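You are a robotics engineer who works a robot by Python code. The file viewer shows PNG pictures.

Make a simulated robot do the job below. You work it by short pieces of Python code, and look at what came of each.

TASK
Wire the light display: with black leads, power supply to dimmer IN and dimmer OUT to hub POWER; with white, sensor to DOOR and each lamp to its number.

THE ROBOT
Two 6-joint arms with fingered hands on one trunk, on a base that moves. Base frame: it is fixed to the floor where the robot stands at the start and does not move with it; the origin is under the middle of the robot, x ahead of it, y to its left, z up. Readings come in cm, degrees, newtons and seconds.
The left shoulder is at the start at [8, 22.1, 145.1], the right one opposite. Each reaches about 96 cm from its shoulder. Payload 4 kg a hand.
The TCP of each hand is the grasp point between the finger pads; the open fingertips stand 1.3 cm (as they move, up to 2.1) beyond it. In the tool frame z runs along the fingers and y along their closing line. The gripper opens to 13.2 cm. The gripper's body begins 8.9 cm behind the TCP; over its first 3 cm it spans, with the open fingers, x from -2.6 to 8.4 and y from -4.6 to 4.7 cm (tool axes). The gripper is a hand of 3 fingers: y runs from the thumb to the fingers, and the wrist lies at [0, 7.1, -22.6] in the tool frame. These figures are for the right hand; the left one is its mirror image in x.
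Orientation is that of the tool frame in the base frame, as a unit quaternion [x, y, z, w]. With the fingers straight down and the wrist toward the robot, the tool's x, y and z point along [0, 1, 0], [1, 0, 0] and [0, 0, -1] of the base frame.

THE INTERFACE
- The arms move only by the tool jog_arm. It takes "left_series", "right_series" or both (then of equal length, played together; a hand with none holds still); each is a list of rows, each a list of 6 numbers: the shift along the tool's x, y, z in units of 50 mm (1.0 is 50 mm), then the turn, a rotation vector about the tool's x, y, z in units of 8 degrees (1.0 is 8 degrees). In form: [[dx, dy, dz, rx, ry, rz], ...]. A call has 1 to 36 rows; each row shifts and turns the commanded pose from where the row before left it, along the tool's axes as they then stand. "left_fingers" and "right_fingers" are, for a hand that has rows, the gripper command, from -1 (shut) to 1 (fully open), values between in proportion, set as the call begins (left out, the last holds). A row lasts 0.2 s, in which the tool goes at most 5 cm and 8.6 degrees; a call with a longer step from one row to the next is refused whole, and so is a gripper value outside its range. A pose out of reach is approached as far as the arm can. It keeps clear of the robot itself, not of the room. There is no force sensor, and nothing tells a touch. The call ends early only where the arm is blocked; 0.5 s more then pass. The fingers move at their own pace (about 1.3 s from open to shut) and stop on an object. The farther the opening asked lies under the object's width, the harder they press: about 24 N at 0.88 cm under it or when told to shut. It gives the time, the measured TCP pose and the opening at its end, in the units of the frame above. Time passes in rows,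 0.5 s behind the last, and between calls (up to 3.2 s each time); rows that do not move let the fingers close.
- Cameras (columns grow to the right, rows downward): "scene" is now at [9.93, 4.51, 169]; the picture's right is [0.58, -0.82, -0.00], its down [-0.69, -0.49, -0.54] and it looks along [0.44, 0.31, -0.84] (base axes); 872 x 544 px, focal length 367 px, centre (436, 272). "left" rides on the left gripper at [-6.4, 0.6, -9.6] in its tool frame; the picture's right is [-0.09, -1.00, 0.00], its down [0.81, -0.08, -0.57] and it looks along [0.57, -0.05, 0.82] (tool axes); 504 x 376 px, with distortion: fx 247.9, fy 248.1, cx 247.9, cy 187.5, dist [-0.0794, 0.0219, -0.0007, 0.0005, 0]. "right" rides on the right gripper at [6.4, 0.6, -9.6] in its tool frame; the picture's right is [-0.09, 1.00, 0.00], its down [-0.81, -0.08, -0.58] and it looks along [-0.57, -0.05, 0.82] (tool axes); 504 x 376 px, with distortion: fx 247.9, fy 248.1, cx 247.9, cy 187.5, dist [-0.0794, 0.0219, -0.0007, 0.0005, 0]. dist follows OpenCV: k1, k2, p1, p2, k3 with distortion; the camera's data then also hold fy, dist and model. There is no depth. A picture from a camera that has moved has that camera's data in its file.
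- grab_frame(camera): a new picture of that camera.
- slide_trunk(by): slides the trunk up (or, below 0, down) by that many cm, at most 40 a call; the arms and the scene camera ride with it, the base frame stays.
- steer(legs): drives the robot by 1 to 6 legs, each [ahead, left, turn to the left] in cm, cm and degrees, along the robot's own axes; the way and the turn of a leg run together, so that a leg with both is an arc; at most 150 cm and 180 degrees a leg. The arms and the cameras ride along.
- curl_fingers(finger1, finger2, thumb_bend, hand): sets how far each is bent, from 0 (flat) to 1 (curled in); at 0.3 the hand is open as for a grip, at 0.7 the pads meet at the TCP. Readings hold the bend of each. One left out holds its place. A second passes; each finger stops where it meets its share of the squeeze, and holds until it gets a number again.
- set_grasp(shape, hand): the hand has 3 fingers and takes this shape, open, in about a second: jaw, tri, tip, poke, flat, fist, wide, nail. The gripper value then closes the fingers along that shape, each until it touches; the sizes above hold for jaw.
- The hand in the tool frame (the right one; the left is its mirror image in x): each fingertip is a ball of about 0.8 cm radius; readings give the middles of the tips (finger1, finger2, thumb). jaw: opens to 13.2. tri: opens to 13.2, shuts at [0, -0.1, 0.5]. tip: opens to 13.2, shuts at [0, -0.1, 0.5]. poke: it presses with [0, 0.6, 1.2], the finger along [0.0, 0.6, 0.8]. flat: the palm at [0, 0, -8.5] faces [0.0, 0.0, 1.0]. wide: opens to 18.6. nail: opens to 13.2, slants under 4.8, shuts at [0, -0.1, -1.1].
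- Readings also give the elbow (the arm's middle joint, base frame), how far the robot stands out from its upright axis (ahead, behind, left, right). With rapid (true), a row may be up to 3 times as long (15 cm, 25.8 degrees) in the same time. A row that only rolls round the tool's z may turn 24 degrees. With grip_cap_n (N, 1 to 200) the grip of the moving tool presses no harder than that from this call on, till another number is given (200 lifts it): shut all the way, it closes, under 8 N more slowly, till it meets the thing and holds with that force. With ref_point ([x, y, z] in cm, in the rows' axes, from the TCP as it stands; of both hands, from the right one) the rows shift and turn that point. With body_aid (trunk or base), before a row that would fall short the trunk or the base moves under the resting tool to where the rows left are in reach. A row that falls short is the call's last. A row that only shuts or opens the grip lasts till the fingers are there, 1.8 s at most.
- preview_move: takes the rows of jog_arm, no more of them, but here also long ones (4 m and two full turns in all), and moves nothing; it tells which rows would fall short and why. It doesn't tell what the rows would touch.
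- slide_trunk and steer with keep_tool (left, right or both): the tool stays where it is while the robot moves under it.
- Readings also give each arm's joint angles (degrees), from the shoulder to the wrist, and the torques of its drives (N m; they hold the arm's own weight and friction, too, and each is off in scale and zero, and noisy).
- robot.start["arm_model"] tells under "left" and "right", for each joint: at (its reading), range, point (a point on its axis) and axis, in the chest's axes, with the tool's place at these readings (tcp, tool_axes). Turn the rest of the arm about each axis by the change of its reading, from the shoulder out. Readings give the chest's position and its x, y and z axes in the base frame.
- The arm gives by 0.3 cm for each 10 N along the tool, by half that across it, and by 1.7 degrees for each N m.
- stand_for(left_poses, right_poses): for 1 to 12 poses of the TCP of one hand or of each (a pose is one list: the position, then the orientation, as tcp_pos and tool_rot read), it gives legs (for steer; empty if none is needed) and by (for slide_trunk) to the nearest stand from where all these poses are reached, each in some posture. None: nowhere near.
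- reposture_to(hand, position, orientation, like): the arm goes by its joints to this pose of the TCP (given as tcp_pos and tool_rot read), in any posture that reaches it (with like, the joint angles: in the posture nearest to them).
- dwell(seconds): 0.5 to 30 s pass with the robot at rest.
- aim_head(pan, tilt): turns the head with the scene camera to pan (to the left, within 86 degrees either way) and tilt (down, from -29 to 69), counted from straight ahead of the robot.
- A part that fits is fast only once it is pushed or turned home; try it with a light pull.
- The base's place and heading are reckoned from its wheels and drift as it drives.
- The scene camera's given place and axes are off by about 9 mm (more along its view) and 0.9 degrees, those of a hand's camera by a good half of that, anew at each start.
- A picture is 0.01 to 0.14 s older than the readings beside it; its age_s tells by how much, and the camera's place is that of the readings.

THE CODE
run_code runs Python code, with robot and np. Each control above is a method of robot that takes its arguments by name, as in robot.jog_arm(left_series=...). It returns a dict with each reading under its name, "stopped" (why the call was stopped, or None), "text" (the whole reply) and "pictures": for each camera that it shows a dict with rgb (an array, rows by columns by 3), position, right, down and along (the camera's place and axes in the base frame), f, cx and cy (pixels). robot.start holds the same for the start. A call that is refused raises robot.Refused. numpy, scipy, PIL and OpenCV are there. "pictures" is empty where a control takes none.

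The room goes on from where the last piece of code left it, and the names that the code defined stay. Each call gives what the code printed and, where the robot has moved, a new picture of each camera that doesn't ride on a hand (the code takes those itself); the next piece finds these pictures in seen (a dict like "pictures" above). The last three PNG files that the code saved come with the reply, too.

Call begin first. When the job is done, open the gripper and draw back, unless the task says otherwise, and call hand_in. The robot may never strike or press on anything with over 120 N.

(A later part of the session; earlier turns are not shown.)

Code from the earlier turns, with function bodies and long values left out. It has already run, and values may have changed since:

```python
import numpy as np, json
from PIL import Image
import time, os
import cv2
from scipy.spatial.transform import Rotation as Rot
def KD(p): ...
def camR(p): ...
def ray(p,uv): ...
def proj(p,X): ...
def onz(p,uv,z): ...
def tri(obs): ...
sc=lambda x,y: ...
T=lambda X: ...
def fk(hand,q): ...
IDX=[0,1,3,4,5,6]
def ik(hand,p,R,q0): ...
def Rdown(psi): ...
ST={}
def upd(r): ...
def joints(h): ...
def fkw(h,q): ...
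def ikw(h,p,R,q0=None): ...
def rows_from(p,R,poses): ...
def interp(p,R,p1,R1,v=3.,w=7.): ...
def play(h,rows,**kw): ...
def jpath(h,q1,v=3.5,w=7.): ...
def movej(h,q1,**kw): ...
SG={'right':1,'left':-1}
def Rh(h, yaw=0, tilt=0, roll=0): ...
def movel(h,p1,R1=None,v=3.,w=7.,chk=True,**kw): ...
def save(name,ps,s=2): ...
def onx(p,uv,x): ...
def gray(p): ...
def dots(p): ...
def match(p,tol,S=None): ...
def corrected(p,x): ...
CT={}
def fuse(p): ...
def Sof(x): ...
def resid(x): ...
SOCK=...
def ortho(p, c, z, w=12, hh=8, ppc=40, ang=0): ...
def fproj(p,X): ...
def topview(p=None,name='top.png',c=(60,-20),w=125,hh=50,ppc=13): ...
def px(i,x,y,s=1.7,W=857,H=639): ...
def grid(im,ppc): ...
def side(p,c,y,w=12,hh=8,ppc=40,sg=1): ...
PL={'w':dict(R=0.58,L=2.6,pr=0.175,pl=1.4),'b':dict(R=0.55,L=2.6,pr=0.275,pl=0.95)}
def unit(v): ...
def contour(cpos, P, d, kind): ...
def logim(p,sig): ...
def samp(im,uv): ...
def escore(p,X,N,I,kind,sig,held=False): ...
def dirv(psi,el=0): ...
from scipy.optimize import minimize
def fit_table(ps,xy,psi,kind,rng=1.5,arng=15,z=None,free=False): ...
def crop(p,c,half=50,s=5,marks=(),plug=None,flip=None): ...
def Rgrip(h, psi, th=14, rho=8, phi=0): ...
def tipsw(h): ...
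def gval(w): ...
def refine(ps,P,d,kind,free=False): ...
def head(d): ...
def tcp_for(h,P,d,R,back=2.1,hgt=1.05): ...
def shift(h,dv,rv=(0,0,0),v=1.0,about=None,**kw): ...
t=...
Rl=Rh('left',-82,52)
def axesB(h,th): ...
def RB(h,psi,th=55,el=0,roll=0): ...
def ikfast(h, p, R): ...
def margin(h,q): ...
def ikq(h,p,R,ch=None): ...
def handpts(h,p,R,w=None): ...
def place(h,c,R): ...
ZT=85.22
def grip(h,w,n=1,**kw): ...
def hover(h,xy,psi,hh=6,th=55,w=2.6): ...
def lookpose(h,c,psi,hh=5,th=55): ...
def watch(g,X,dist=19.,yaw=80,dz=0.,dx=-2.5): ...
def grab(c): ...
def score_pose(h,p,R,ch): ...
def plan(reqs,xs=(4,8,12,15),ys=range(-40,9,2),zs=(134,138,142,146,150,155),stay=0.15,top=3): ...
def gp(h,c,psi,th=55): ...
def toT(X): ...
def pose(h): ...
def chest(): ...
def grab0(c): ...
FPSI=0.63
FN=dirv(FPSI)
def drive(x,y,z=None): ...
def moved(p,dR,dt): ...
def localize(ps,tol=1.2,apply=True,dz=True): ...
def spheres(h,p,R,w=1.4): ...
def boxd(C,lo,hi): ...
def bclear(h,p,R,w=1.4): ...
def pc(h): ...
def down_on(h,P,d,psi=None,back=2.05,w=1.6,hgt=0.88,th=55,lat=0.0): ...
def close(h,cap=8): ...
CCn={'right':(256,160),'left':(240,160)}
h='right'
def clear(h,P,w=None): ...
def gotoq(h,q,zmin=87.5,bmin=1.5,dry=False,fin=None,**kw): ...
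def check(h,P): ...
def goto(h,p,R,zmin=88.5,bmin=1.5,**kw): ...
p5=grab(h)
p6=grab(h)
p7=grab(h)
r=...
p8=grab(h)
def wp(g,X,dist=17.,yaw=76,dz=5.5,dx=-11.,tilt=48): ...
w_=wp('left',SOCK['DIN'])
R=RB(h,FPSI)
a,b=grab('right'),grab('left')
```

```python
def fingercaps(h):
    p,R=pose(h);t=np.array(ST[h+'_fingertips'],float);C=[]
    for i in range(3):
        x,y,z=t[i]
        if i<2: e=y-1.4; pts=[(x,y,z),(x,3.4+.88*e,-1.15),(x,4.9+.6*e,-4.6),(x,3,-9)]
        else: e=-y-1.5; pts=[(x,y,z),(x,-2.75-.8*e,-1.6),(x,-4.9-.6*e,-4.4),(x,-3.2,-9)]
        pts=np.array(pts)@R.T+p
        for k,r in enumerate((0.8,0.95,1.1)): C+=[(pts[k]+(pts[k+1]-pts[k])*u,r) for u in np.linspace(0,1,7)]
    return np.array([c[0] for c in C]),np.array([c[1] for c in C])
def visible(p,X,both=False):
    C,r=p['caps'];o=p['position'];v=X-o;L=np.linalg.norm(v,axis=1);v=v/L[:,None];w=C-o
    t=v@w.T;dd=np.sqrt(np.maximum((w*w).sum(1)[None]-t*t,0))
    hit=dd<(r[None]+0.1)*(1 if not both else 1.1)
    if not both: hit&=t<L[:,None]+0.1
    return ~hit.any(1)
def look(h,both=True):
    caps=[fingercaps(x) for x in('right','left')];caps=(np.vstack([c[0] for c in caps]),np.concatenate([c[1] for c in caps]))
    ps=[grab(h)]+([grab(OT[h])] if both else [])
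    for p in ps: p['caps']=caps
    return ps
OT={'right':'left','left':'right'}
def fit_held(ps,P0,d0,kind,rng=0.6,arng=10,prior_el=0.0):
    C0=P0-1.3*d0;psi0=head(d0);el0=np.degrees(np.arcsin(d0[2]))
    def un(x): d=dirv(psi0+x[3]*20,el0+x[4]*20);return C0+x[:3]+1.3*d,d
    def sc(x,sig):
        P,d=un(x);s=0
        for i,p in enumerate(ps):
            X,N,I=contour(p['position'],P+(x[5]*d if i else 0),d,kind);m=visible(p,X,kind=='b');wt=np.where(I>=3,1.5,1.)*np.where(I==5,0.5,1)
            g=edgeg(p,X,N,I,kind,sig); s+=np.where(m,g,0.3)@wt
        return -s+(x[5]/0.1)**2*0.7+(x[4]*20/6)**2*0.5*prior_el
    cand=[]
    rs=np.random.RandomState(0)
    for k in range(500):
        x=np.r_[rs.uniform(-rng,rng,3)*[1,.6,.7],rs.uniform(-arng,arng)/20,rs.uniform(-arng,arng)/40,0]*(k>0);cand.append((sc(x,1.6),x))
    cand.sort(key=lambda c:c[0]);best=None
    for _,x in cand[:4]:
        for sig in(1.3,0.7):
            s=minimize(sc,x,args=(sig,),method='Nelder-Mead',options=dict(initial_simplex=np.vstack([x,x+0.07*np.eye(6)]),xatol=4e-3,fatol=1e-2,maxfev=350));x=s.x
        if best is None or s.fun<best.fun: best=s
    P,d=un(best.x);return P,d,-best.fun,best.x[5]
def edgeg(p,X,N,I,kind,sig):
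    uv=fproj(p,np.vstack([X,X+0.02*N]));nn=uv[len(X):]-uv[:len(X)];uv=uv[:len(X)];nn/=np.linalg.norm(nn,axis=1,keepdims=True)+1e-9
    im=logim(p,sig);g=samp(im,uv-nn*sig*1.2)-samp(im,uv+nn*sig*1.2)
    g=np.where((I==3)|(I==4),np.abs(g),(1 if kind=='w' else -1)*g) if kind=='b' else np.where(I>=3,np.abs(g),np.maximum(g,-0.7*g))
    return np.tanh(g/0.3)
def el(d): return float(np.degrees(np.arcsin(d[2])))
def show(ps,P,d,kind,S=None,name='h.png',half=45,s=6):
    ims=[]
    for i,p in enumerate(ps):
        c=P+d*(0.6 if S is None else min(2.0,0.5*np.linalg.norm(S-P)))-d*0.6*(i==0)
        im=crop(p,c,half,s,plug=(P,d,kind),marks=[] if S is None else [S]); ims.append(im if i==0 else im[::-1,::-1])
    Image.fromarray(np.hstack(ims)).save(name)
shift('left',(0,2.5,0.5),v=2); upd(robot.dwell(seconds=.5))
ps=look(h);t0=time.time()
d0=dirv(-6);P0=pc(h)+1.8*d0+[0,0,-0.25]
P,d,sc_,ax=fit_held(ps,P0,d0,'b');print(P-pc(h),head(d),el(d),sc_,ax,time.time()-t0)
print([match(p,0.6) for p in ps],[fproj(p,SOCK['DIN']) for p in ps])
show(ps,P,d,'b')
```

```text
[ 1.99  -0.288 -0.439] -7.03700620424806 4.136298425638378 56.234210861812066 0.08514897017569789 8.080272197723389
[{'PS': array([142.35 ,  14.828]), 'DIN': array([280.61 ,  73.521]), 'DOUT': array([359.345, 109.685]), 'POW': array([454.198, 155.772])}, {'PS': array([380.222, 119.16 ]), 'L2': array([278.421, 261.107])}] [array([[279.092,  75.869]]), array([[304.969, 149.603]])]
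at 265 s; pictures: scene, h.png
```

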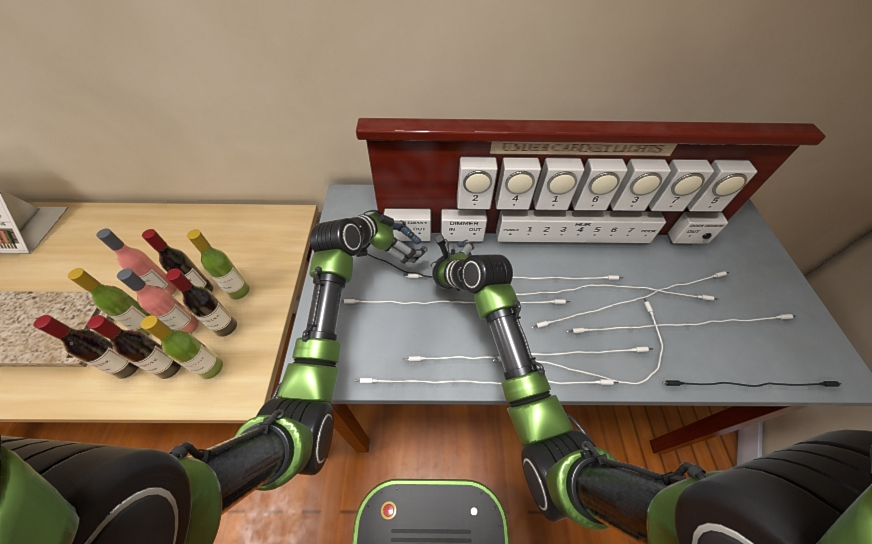

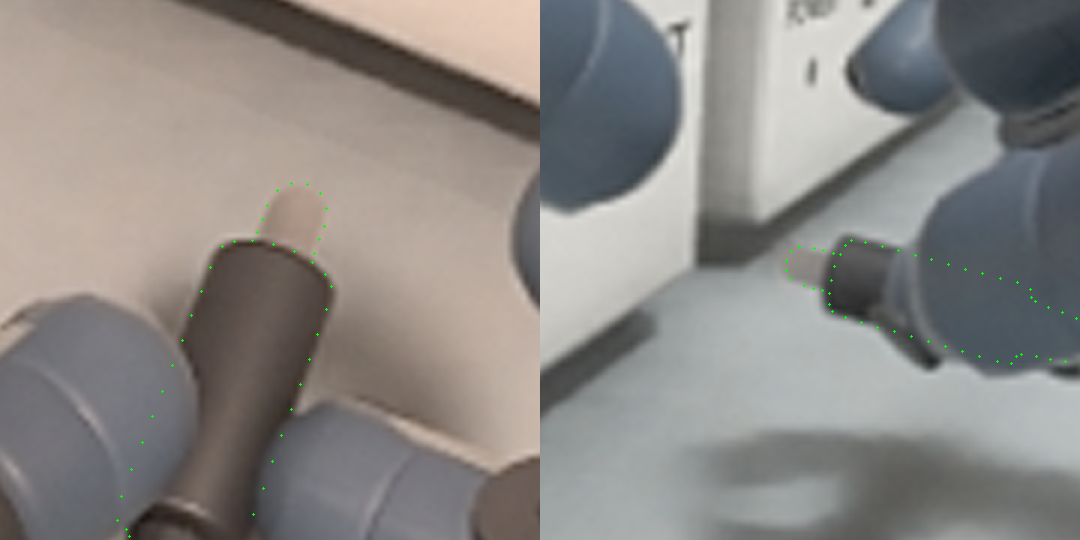

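```python
FY=np.cross([0,0,1],FN);FZ=np.array([0,0,1.])
def find_sock(p,S,r,win=7):
    an=np.linspace(0,2*np.pi,16,endpoint=False);U=np.outer(np.cos(an),FY)+np.outer(np.sin(an),FZ)
    c=fproj(p,S)[0];ins=np.vstack([fproj(p,S+U*r*k)-c for k in(.3,.7)]);out=fproj(p,S+U*(r*1.25+.08))-c
    im=logim(p,0.6)
    def f(o):
        o=np.atleast_2d(o)+c; return samp(im,o[:,None]+out[None]).mean(1)-samp(im,o[:,None]+ins[None]).mean(1)
    G=np.mgrid[-win:win+.1:.5,-win:win+.1:.5].reshape(2,-1).T;v=f(G);o=G[v.argmax()]
    G=o+np.mgrid[-1.5:1.51:.1,-1.5:1.51:.1].reshape(2,-1).T;v=f(G);w=np.maximum(v-0.93*v.max(),0)
    return c+(G*w[:,None]).sum(0)/w.sum(),float(v.max())
SR={'b':0.33,'w':0.24}
def inhand(h,P,d): p,R=pose(h); return R.T@(P-p),R.T@d
def outhand(h,G): p,R=pose(h); return p+R@G[0],R@G[1]
def align(h,G,S,kind,stand,kel=1.0,kpsi=1.0,v=1.0):
    P,d=outhand(h,G);tip=P+d*PL[kind]['pl']
    dt=dirv(head(d)+(FPSI-head(d))*kpsi,el(d)*(1-kel));rv=np.cross(d,dt);rv=np.degrees(rv)
    shift(h,S-stand*FN-tip,rv,v=v,about=tip)
def measure(h,G,key,kind,refit=True,name='h.png'):
    ps=look(h);P,d=outhand(h,G)
    if refit: P,d,sc_,ax=fit_held(ps,P,d,kind,rng=0.25,arng=4,prior_el=1.0)
    fs=[find_sock(p,SOCK[key],SR[kind]) for p in ps];S,res=tri([(p,f[0]) for p,f in zip(ps,fs)])
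    tip=P+d*PL[kind]['pl'];e=S-tip;e=np.array([e@FN,e@FY,e[2]])
    G2=inhand(h,P,d)
    print(key,'gap,left,up',e,'psi %.1f el %.1f'%(head(d)-FPSI,el(d)),'| sock off',S-SOCK[key],'res %.2f'%res[0],'q',np.round([f[1] for f in fs],2),'| fit %.0f ax %.2f'%(sc_,ax) if refit else '','moved',np.round(G2[0]-G[0],2))
    show(ps,P,d,kind,S,name)
    return G2,S,e,ps
G=inhand(h,P,d)
align(h,G,SOCK['DIN'],'b',1.3,kel=0.6); upd(robot.dwell(seconds=.5))
print(bclear(h,*pose(h),1.0))
G,S,e,ps=measure(h,G,'DIN','b')
```

```text
(1.87, 5)
DIN gap,left,up [1.569 0.024 0.1  ] psi -0.7 el 0.6 | sock off [ 0.23  -0.108  0.067] res 0.07 q [1.15 0.77] | fit 57 ax 0.05 moved [-0.09  0.08 -0.06]
at 267 s; pictures: scene, h.png
```

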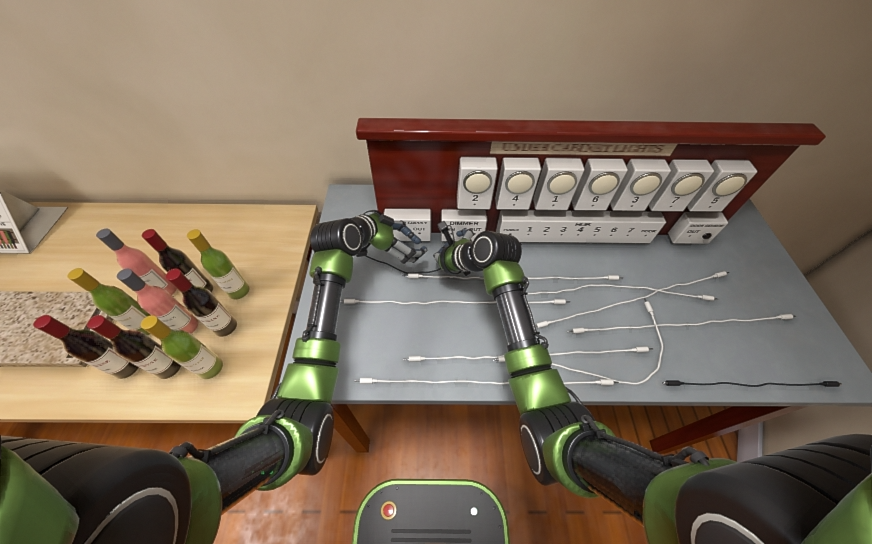

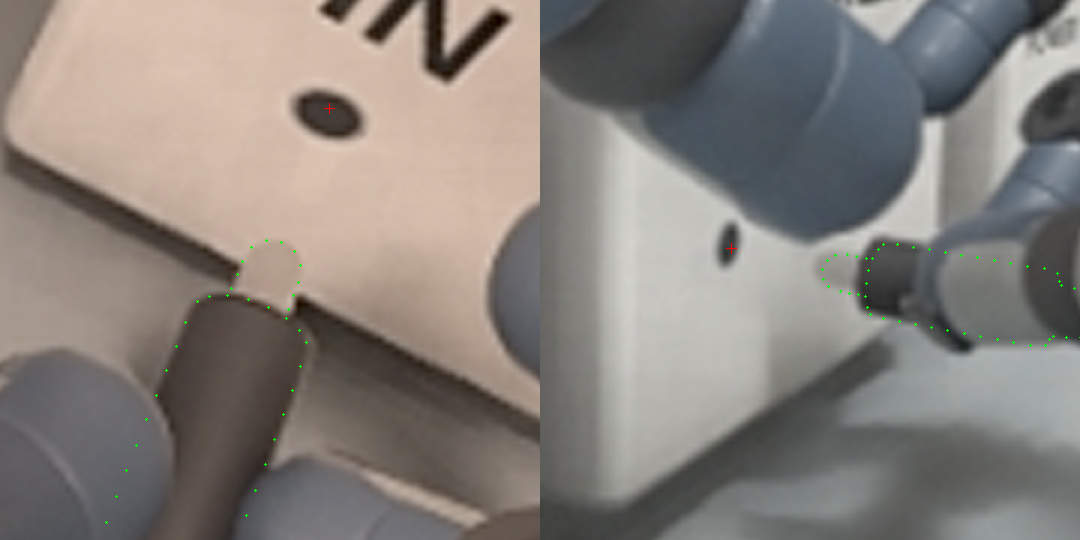

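```python
def go(h,e,v=0.5): return shift(h,e[0]*FN+e[1]*FY+e[2]*FZ,v=v)
shift('left',(0,0,0.8),v=1)
go(h,(e[0]-0.7,e[1],e[2])); upd(robot.dwell(seconds=.5))
G,S,e,ps=measure(h,G,'DIN','b')
print(bclear(h,*pose(h),1.0),tipsw(h),ST[h+'_joint torques'])
```

```text
DIN gap,left,up [0.672 0.009 0.181] psi -1.0 el -1.4 | sock off [0.105 0.044 0.215] res 0.16 q [1.08 0.78] | fit 50 ax 0.19 moved [ 0.12  0.01 -0.12]
(1.06, 5) [[78.741  7.097 92.566]
 [76.858  7.56  90.006]
 [76.502  9.882 90.226]] [-1.09, 14.3, 0.22, 7.42, 0.31, 0.7, -0.16]
at 269 s; pictures: scene, h.png
```

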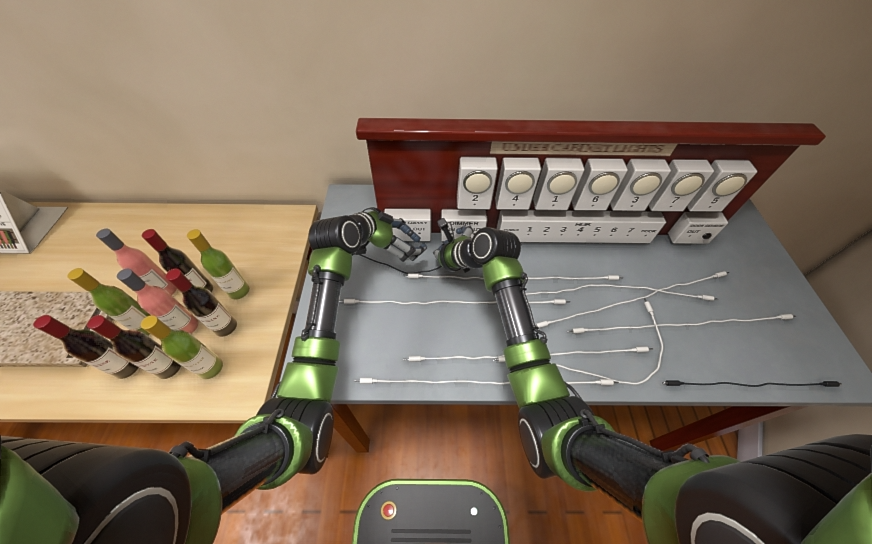

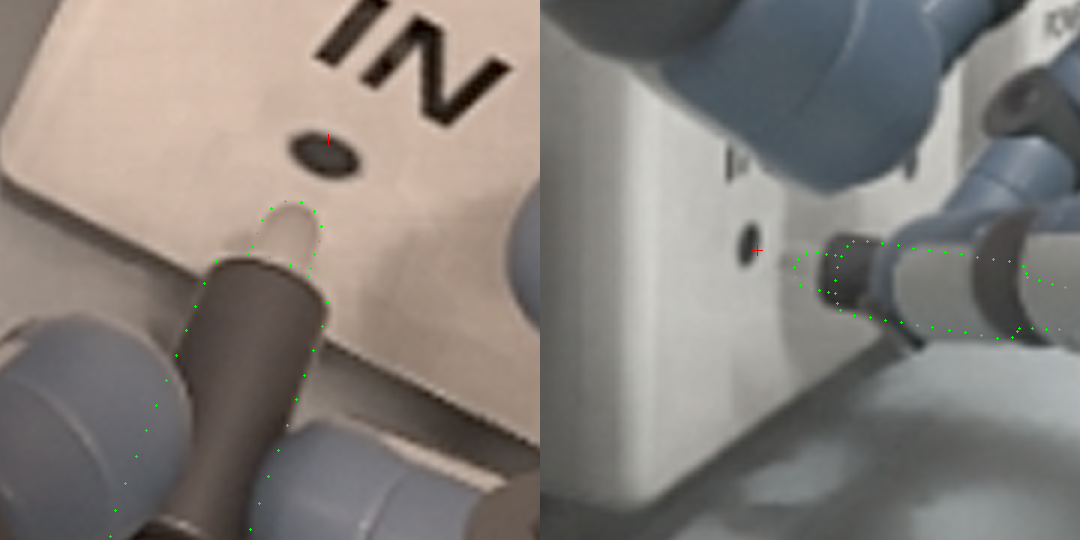

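```python
def anchor(p,S,r):
    uv,q=find_sock(p,S,r);o,dd=ray(p,uv);dt=(S-o)-dd*((S-o)@dd)
    p2=dict(p);p2['position']=p['position']+dt;p2['caps']=p['caps'];p2['dt']=dt;return p2,q
def measure(h,G,key,kind,name='h.png',both=True,rng=0.25,arng=4):
    ps0=look(h,both);P,d=outhand(h,G);S=SOCK[key]
    an=[anchor(p,S,SR[kind]) for p in ps0];ps=[a_[0] for a_ in an];dt=ps[0]['dt']
    for p in ps: p['caps']=(p['caps'][0]+dt,p['caps'][1])
    P,d,sc_,ax=fit_held(ps,P+dt,d,kind,rng=rng,arng=arng,prior_el=1.0)
    tip=P+d*PL[kind]['pl'];e=S-tip;e=np.array([e@FN,e@FY,e[2]])
    G2=inhand(h,P-dt,d)
    print(key,'gap,left,up',e.round(2),'psi %.1f el %.1f'%(head(d)-FPSI,el(d)),'| dt',[p['dt'].round(2).tolist() for p in ps],'q',np.round([a_[1] for a_ in an],2),'| fit %.0f ax %.2f'%(sc_,ax),'moved',np.round(G2[0]-G[0],2))
    show(ps,P,d,kind,S,name)
    return G2,e,ps,(P,d)
G,e,ps,Pd=measure(h,G,'DIN','b')
```

```text
DIN gap,left,up [ 0.52 -0.01  0.2 ] psi -0.8 el -0.4 | dt [[-0.05, 0.03, -0.04], [-0.26, -0.05, -0.28]] q [1.08 0.79] | fit 54 ax -0.02 moved [-0.13  0.    0.2 ]
at 269 s; pictures: h.png
```

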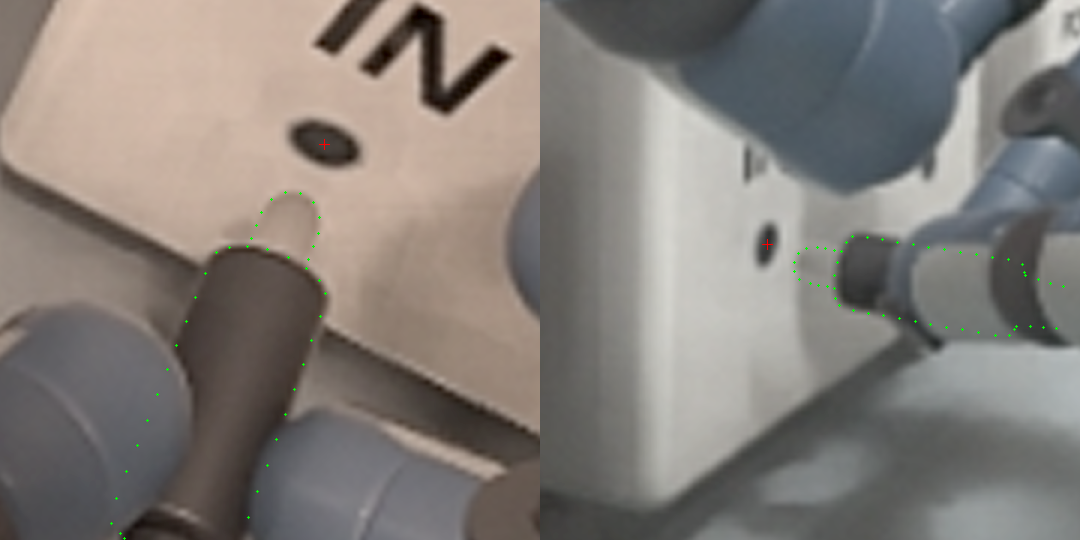

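```python
go(h,(0,e[1],e[2])); upd(robot.dwell(seconds=.5))
G,e,ps,Pd=measure(h,G,'DIN','b')
def jac(h):
    q=joints(h);p0,R0,_=fkw(h,q);J=[]
    for i in IDX:
        q2=q.copy();q2[i]+=0.1;J.append((fkw(h,q2)[0]-p0)/100/np.radians(0.1))
    return np.array(J)
def force(h,t0):
    dt=(np.array(ST[h+'_joint torques'])-t0)[IDX];w=np.array([1,1,1.5,4,4,4.])
    return np.linalg.lstsq(jac(h)*w[:,None],dt*w,rcond=None)[0]
ims=[]
if abs(e[1])<0.08 and abs(e[2])<0.08:
    go(h,(e[0]-0.3,e[1],e[2]));t0=np.array(ST[h+'_joint torques']);x0=pose(h)[0]
    for k in range(3):
        go(h,(0.25,0,0));print(k,(pose(h)[0]-x0).round(2),force(h,t0).round(1),ST[h+'_fingertips'][1:])
        a,b=grab(h),grab(OT[h]);ims.append(np.vstack([crop(a,(256,150),40,5),crop(b,SOCK['DIN']-FN,40,5)[::-1,::-1]]))
    Image.fromarray(np.hstack(ims)).save('i.png')
```

```text
DIN gap,left,up [ 0.47 -0.03  0.09] psi -0.3 el 2.4 | dt [[-0.13, 0.13, -0.12], [-0.26, -0.05, -0.28]] q [1.12 0.8 ] | fit 55 ax -0.04 moved [-0.03 -0.07  0.07]
at 270 s; pictures: scene, h.png
```

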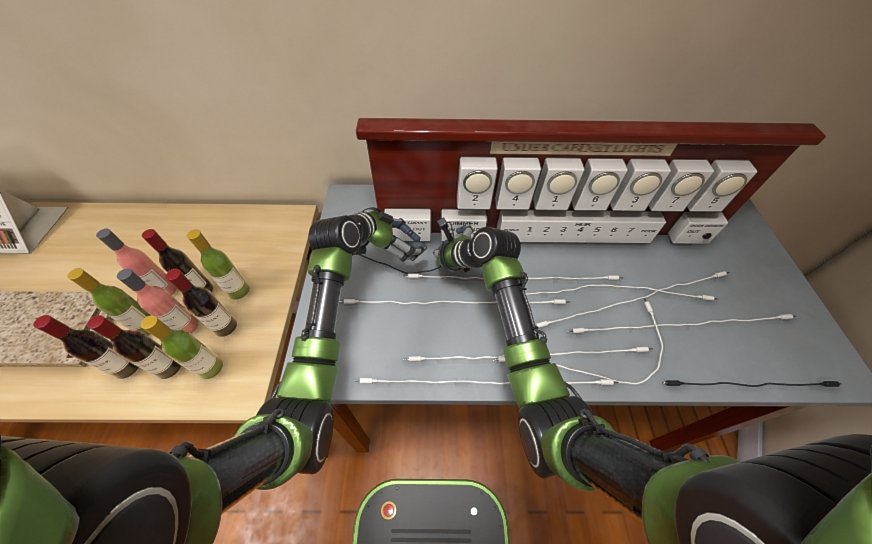

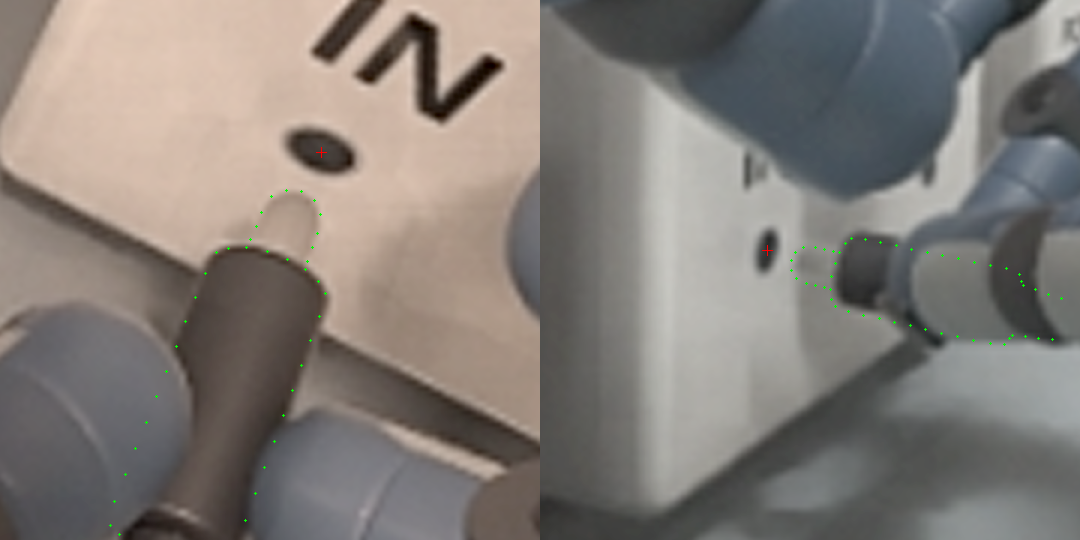

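```python
def fold(h,b):
    for k in range(3):
        upd(robot.curl_fingers(finger1=b,hand=h))
        if abs(ST[h+'_bend'][0]-b)<0.021: break
    print('fold',ST[h+'_fingertips'],ST[h+'_bend'])
fold(h,0.69)
ims=[]
go(h,(e[0]-0.25,e[1],e[2]));t0=np.array(ST[h+'_joint torques']);x0=pose(h)[0]
for k in range(4):
    if k: go(h,(0.3,0,0))
    print(k,(pose(h)[0]-x0).round(2),force(h,t0).round(1),ST[h+'_fingertips'][1:])
    a,b=grab(h),grab(OT[h]);ims.append(np.vstack([crop(a,(256,160),42,5),crop(b,SOCK['DIN']-FN,42,5)[::-1,::-1]]))
Image.fromarray(np.hstack(ims)).save('i.png')
```

```text
fold [[1.22, 0.91, 0.55], [-1.2, 1.07, 0.61], [0.0, -0.95, 0.39]] [0.69, 0.68, 0.7]
0 [0. 0. 0.] [0. 0. 0.] [[-1.2, 1.07, 0.61], [0.0, -0.95, 0.39]]
1 [ 0.24  0.   -0.11] [-0.2  0.2  0.3] [[-1.2, 1.07, 0.61], [0.0, -0.95, 0.39]]
2 [ 0.68 -0.03 -0.08] [-1.3 -0.4  0.9] [[-1.22, 0.55, 0.43], [0.06, -0.68, 0.35]]
3 [ 0.96  0.19 -0.03] [ 0.4  0.1 -0. ] [[-1.22, 0.55, 0.43], [0.06, -0.68, 0.35]]
at 276 s; pictures: scene, i.png
```

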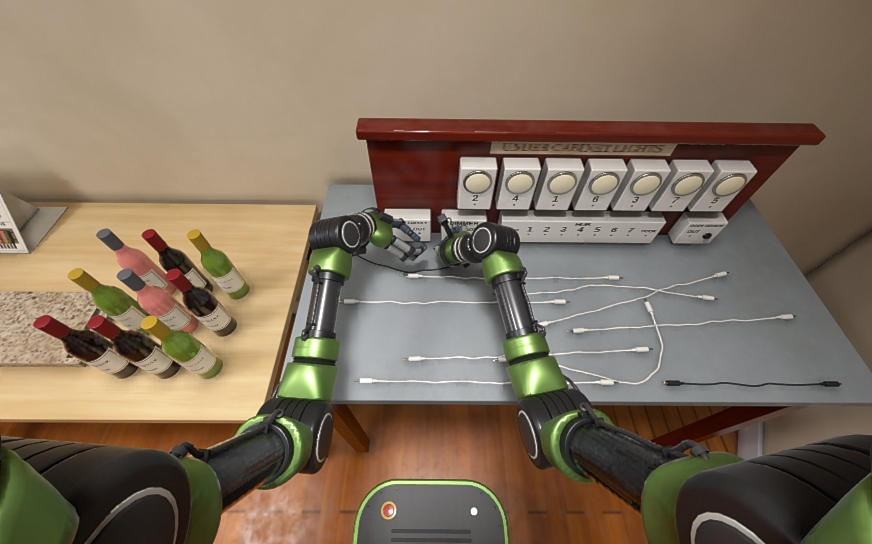

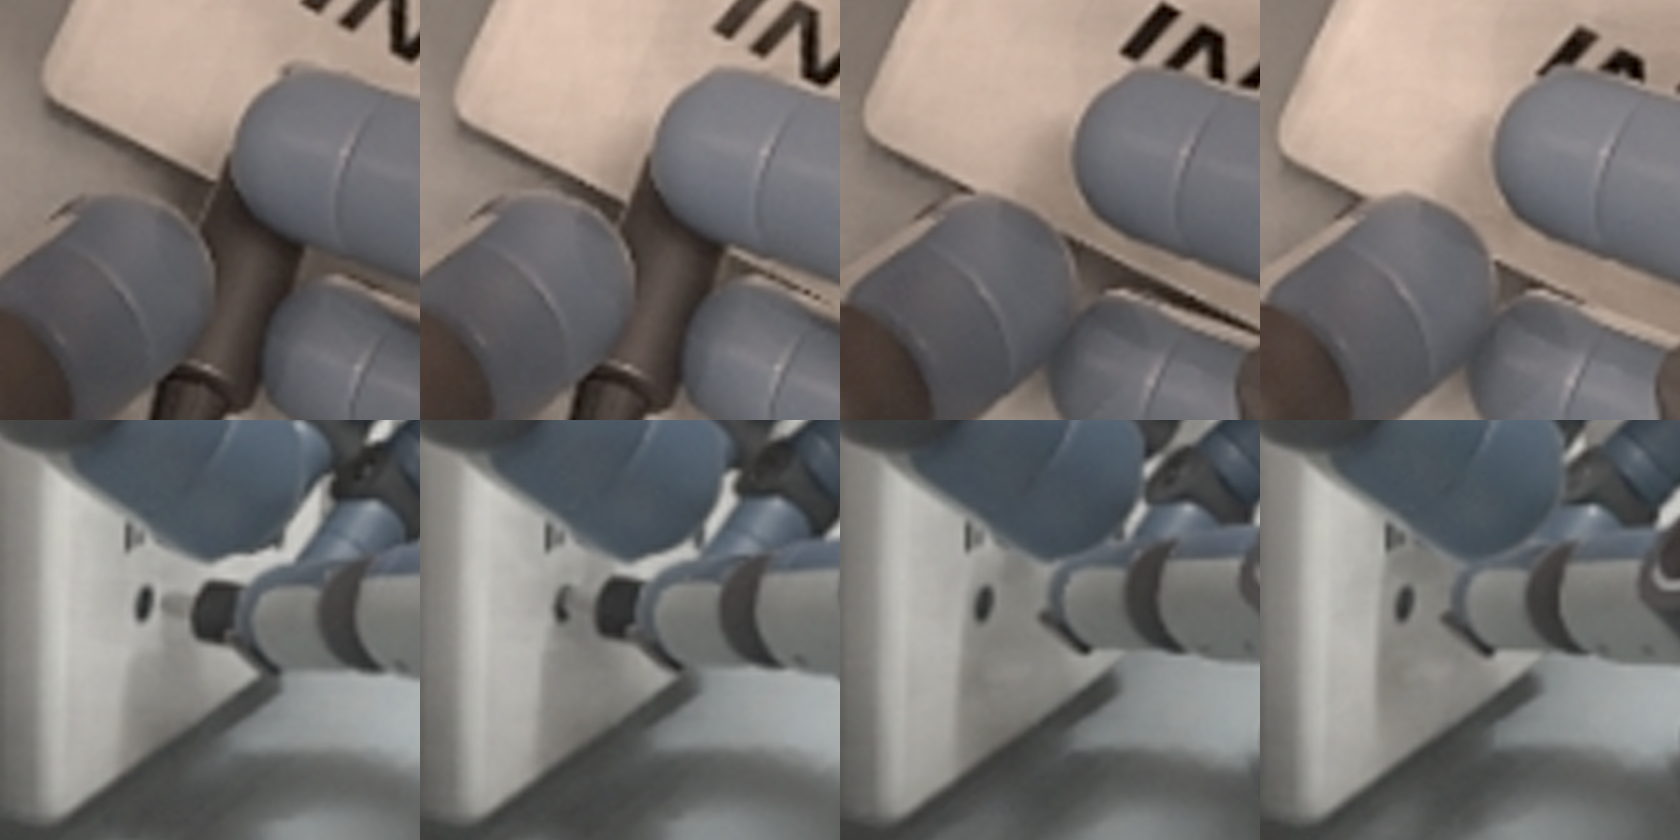

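```python
shift(h,(-5,0,2),v=1.5,right_fingers=gval(1.7))
shift('left',(-2,3,0),v=2); upd(robot.dwell(seconds=.5))
a,b=grab(h),grab(OT[h]);print(ST['right_shape'],ST['right_fingertips'])
save('h.png',[a['rgb'],b['rgb'][::-1,::-1]],1.7)
```

```text
jaw [[1.24, 1.63, 0.51], [-1.19, 1.69, 0.55], [0.04, -1.82, 0.41]]
at 278 s; pictures: scene, h.png
```

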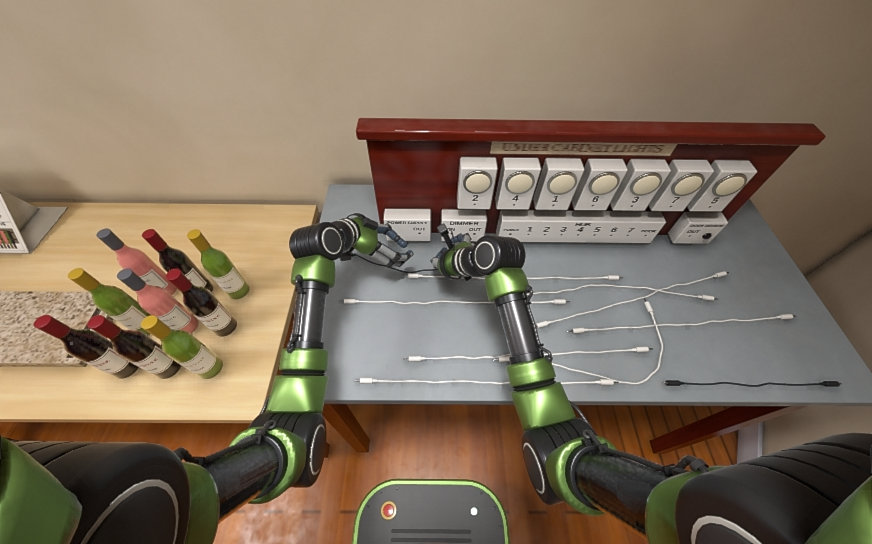

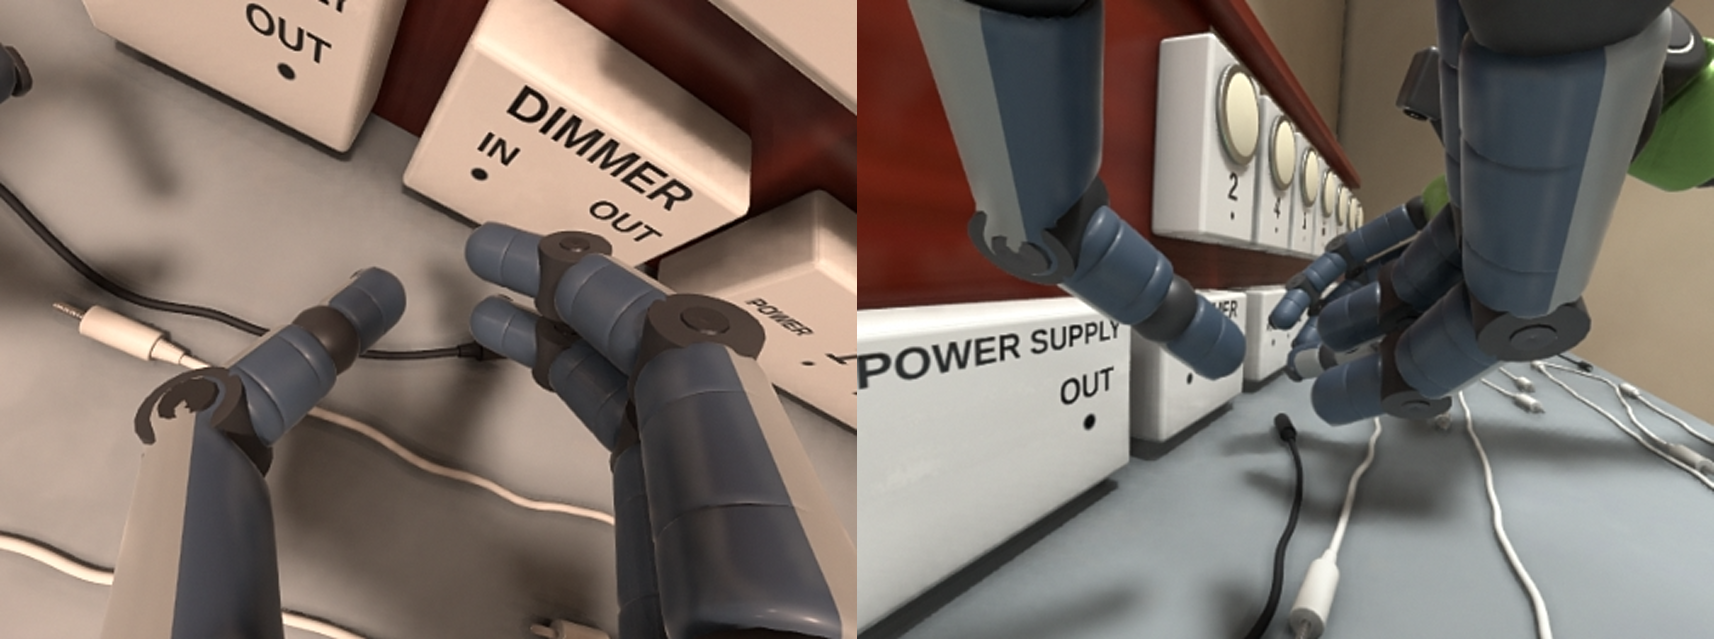

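```python
def axesB(h,th):
    s=SG[h];n=unit([-1.2*s,2.27,0.18]);m=unit([2.27*s,1.2,0]);z=s*np.cross(m,n)
    c,si=np.cos(np.radians(th)),np.sin(np.radians(th))
    d=c*m+si*z;u=si*m-c*z
    return d,np.cross(u,d),u
PC={'right':np.array([-0.6,-0.06,0.49]),'left':np.array([0.6,-0.06,0.49])}
shift('left',(-4,8,5),v=3)
shift(h,(-2,0,1),v=2)
movel(h,*lookpose(h,(75,1.5),-66,3.5),v=2); upd(robot.dwell(seconds=.5)); print(bclear(h,*pose(h),1.7))
p2=grab(h)
P,d,sc_=fit_table([p2],(75,1.5),-68,'b',rng=2.5,arng=21,z=86.0);P,d,sc_=refine([p2],P,d,'b');print(P,head(d),sc_)
print(bclear(*gp(h,P-2.05*d+[0,0,.3],head(d)),1.6))
save('h.png',[p2['rgb'],cv2.resize(crop(p2,P-d,47,4,plug=(P,d,'b')),(376,376))],1.4)
```

```text
(2.0, 3)
[75.976  2.75  86.   ] -60.41196611351526 17.368059158325195
(1.65, 3)
at 284 s; pictures: scene, h.png
```

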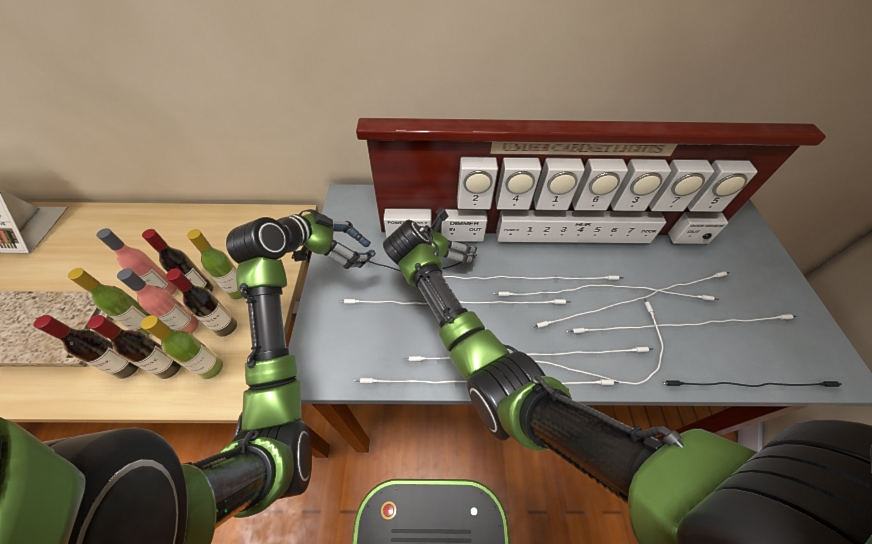

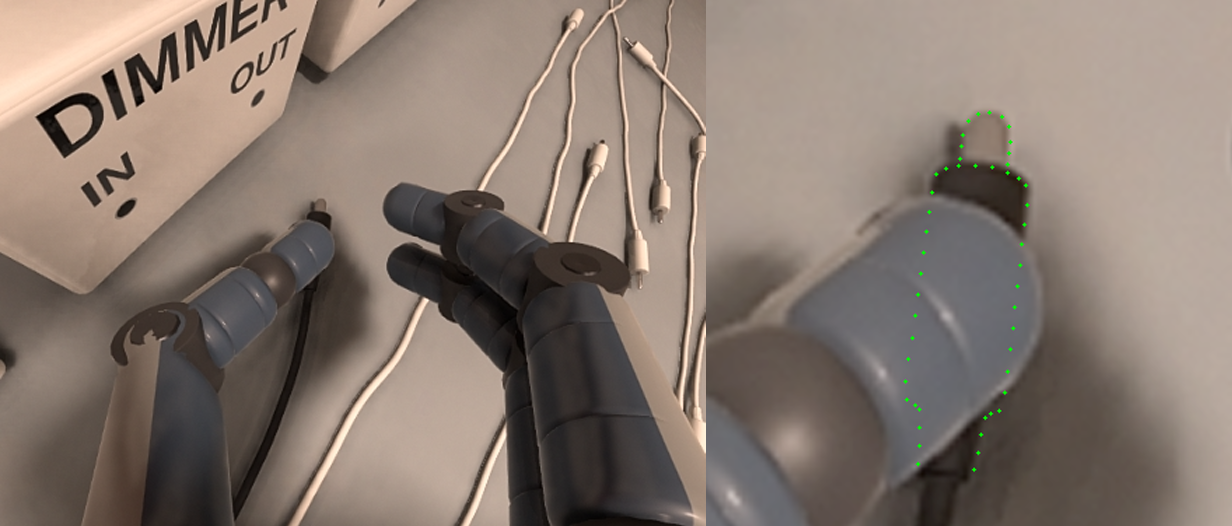

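```python
print(fkw('left',joints('left'))[2][5])
shift('left',(-8,-6,2),v=3)
def locate(h,P,d,kind,z=None,rng=.7,arng=9):
    movel(h,*lookpose(h,P-1.3*d,head(d),3.0),v=2,**{h+'_fingers':gval(1.6)}); upd(robot.dwell(seconds=.5))
    p2=grab(h)
    P,d,sc_=fit_table([p2],(P-1.3*d)[:2],head(d),kind,rng=rng,arng=arng,z=z or P[2]);P,d,sc_=refine([p2],P,d,kind);print('plug',P.round(2),'%.1f %.0f'%(head(d),sc_))
    return P,d,p2
P,d,p2=locate(h,P,d,'b')
def press(h,t0,F=10,step=0.15,n=8):
    for k in range(n):
        f=force(h,t0)
        if -f[2]>F: break
        shift(h,(0,0,-step))
    return f
R=RB(h,head(d)); c=P-2.1*d; c[2]=P[2]+0.3
movel(h,place(h,c+[0,0,1.6],R),R,v=2); shift(h,(0,0,-0.8))
t0=np.array(ST[h+'_joint torques'])
shift(h,(0,0,-0.55));f=press(h,t0,3,0.12);print(f,tipsw(h)[:,2],pc(h))
p3=grab(h)
ZL=tipsw(h)[2,2]-0.78
Pn,dn,sc_=refine([p3],onz(p3,fproj(p2,P)[0]*0+fproj(p3,P)[0],ZL+0.55),d,'b');print(ZL,Pn,head(dn),sc_,'back',(Pn-pc(h))@dn,'lat',(Pn-pc(h))@np.cross([0,0,1],dn))
Image.fromarray(np.hstack([crop(p2,P-d,55,5,plug=(P,d,'b')),crop(p3,CCn[h],55,5,plug=(Pn,dn,'b'))])).save('h.png')
```

```text
[ 55.014  42.746 115.177]
plug [75.95  2.75 86.  ] -60.5 22
[-1.235 -0.187 -4.834] [88.47  86.829 86.319] [74.914  4.675 86.47 ]
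85.53914199846788 [75.86   2.825 86.089] -60.79082236983457 22.832155227661133 back 2.07671923899139 lat -0.07666972231056057
at 291 s; pictures: scene, h.png
```

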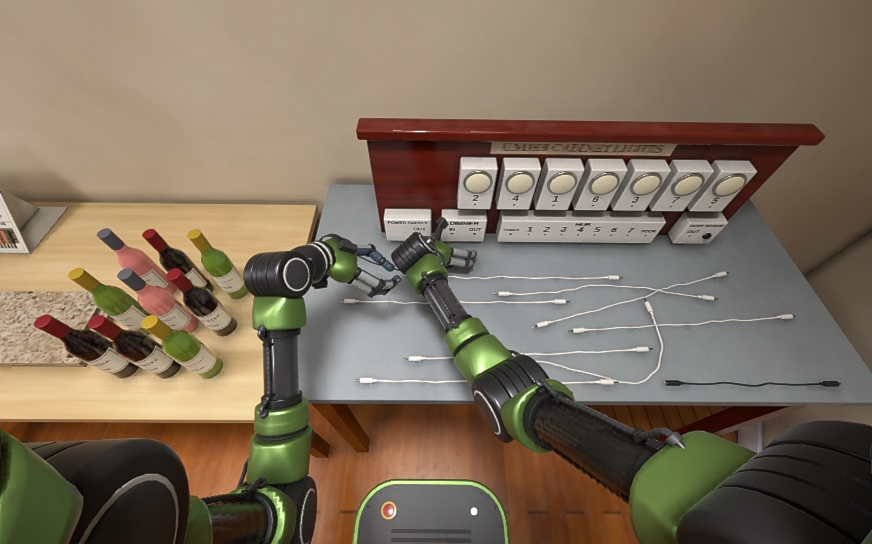

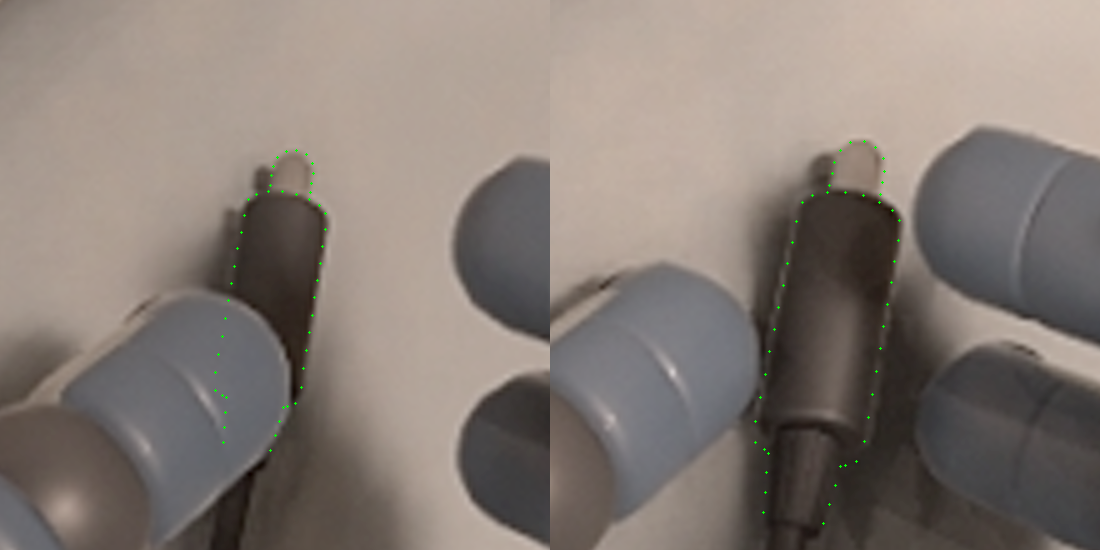

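```python
shift(h,(0,0,5),v=2); shift(h,(-5,0,3),v=2)
X0=np.array([54.5,-2,86.1])
R=RB(h,60);goto(h,place(h,X0+[0,0,1.6],R),R,zmin=86.5); shift(h,(0,0,-0.6))
t0=np.array(ST[h+'_joint torques'])
shift(h,(0,0,-0.5));f=press(h,t0,3,0.12);print(f,tipsw(h)[:,2],pc(h))
Rl=Rh('left',-85,52);cam=X0+[3.5,17,3.0]
pl_=cam-Rl@CT['left'][0];print(clear('left',[(pl_,Rl)],13))
grip('left',13.2)
goto('left',pl_,Rl,zmin=86.0); upd(robot.dwell(seconds=.5))
b=grab('left');t=tipsw(h)
mk=list(t)+[np.r_[x[:2],z] for x in t[1:] for z in(85.2,)]
Image.fromarray(crop(b,X0+[-1,-2,1.5],90,5,marks=mk)[::-1,::-1]).save('h.png')
```

```text
Traceback (most recent call last):
  File "code53", line 4, in <module>
    R=RB(h,60);goto(h,place(h,X0+[0,0,1.6],R),R,zmin=86.5); shift(h,(0,0,-0.6))
               ~~~~^^^^^^^^^^^^^^^^^^^^^^^^^^^^^^^^^^^^^^^
  File "code38", line 4, in goto
    if q is None or margin(h,q)<0: raise RuntimeError('no ik %s'%q)
                                   ^^^^^^^^^^^^^^^^^^^^^^^^^^^^^^^^
RuntimeError: no ik [  14.899   -1.11     0.     103.381   44.404 -120.829  -10.436]
at 293 s; pictures: scene
```

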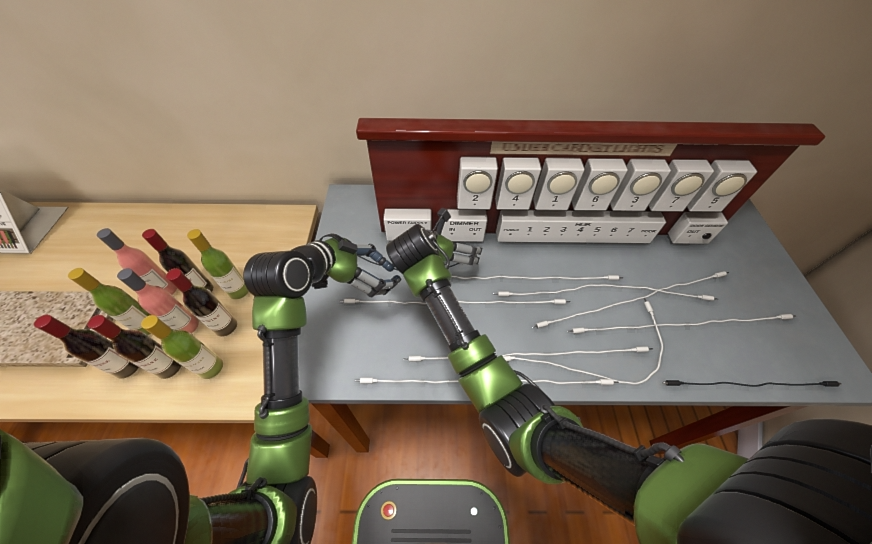

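```python
X0=np.array([55.5,-1,86.1])
R=RB(h,35);goto(h,place(h,X0+[0,0,1.6],R),R,zmin=86.5); shift(h,(0,0,-0.6))
t0=np.array(ST[h+'_joint torques'])
shift(h,(0,0,-0.5));f=press(h,t0,3,0.12);print(f,tipsw(h)[:,2],pc(h))
Rl=Rh('left',-88,52);cam=X0+[5,19,3.2]
pl_=cam-Rl@CT['left'][0];print(clear('left',[(pl_,Rl)],13),score_pose('left',pl_,Rl,chest()[0]))
grip('left',13.2)
goto('left',pl_,Rl,zmin=86.0); upd(robot.dwell(seconds=.5))
b=grab('left');t=tipsw(h)
mk=list(t)+[np.r_[x[:2],z] for x in t[1:] for z in(85.2,)]
Image.fromarray(crop(b,X0+[-3,-2,1.5],90,5,marks=mk)[::-1,::-1]).save('h.png')
```

```text
[ 0.819 -0.441 -4.506] [88.304 86.666 86.118] [55.441 -0.582 86.31 ]
[86.3  8.8  4.2 29.8] (16.59137152670371, array([ -15.081,    5.009,    0.   ,   92.887,   33.87 ,  -43.76 , -155.409]))
at 308 s; pictures: scene, h.png
```

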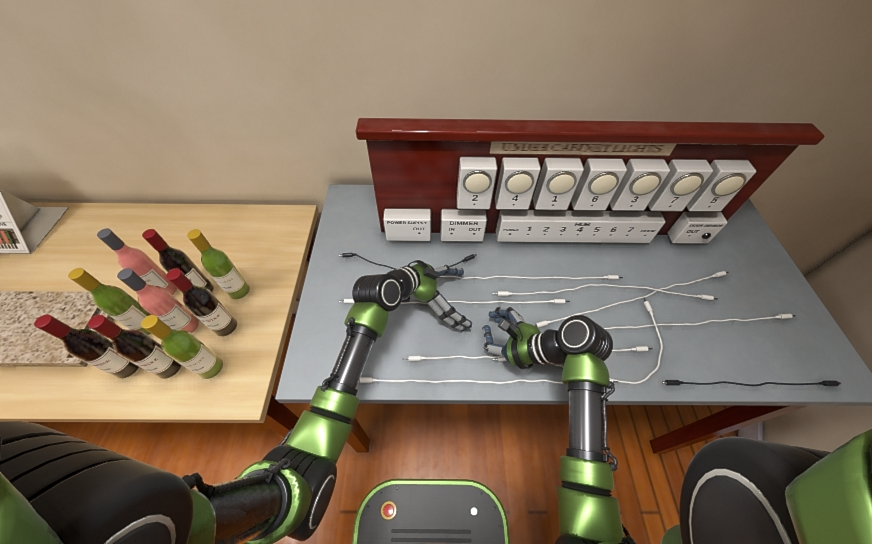

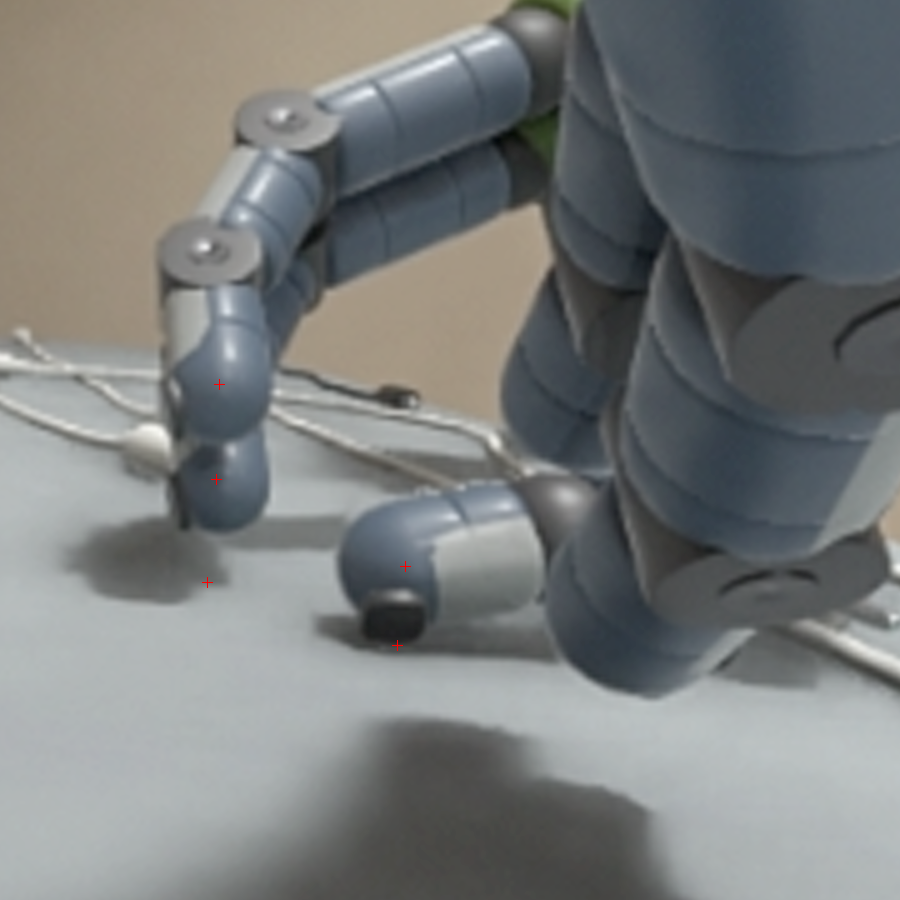

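```python
def RB(h,psi,th=55,el=0,roll=3.0):
    A=np.array(axesB(h,th)).T
    return Rot.from_euler('ZYX',[psi,-el,roll*SG[h]],degrees=True).as_matrix()@A.T
shift('left',(-3,10,9),v=3); shift(h,(0,0,6),v=2); grip('left',2.0)
def lookpose(h,c,psi,hh=5,th=55):
    R=RB(h,psi,th);d=dirv(psi);n=np.cross([0,0,1],d)*SG[h]
    return place(h,np.array([c[0],c[1],ZT+0.9+hh])-d*3.7+n*0.6,R),R
ZT=85.3
goto(h,*lookpose(h,P-1.3*d,head(d),3.0),bmin=1.0)
P[2]=85.85
P,d,p2=locate(h,P,d,'b')
def gap(h): t=np.array(ST[h+'_fingertips']);return np.linalg.norm(t[1]-t[2])
def touch(h,P,d,kind,back=2.1):
    R=RB(h,head(d)); c=P-back*d; c[2]=P[2]+0.35
    movel(h,place(h,c+[0,0,1.7],R),R,v=2); shift(h,(0,0,-0.8))
    t0=np.array(ST[h+'_joint torques'])
    shift(h,(0,0,-0.5));f=press(h,t0,2.5,0.12)
    p3=grab(h);ZL=tipsw(h)[2,2]-0.97
    Pn,dn,sc_=refine([p3],onz(p3,fproj(p3,P)[0],ZL+0.55),d,kind);v=Pn-pc(h)
    bk,lat=v@dn,v@np.cross([0,0,1],dn)
    print('touch F',f.round(1),'ZL %.2f back %.2f lat %.2f dpsi %.1f fit %.0f'%(ZL,bk,lat,head(dn)-head(d),sc_))
    return t0,p3,Pn,dn,bk,lat
t0,p3,Pn,dn,bk,lat=touch(h,P,d,'b')
Image.fromarray(np.hstack([crop(p2,P-d,55,5,plug=(P,d,'b')),crop(p3,CCn[h],55,5,plug=(Pn,dn,'b'))])).save('h.png')
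```

```text
Traceback (most recent call last):
  File "code55", line 10, in <module>
    goto(h,*lookpose(h,P-1.3*d,head(d),3.0),bmin=1.0)
    ~~~~^^^^^^^^^^^^^^^^^^^^^^^^^^^^^^^^^^^^^^^^^^^^^
  File "code38", line 14, in goto
    raise RuntimeError('no path %s'%log)
RuntimeError: no path [array([ 81.9,   2.6, -19. ,  25.3]), array([ 83.8,   2.6, -19. ,  25.3]), array([ 84.2,   5.6, -18.8,  25.3]), array([ 85.7,   6. , -18.8,  25.3]), array([ 86.1,   9.4, -18.7,  25.3]), array([ 87.7,   9.2, -18.6,  25.3]), array([ 87.1,  13.3, -18.5,  25.3])]
at 314 s; pictures: scene
```

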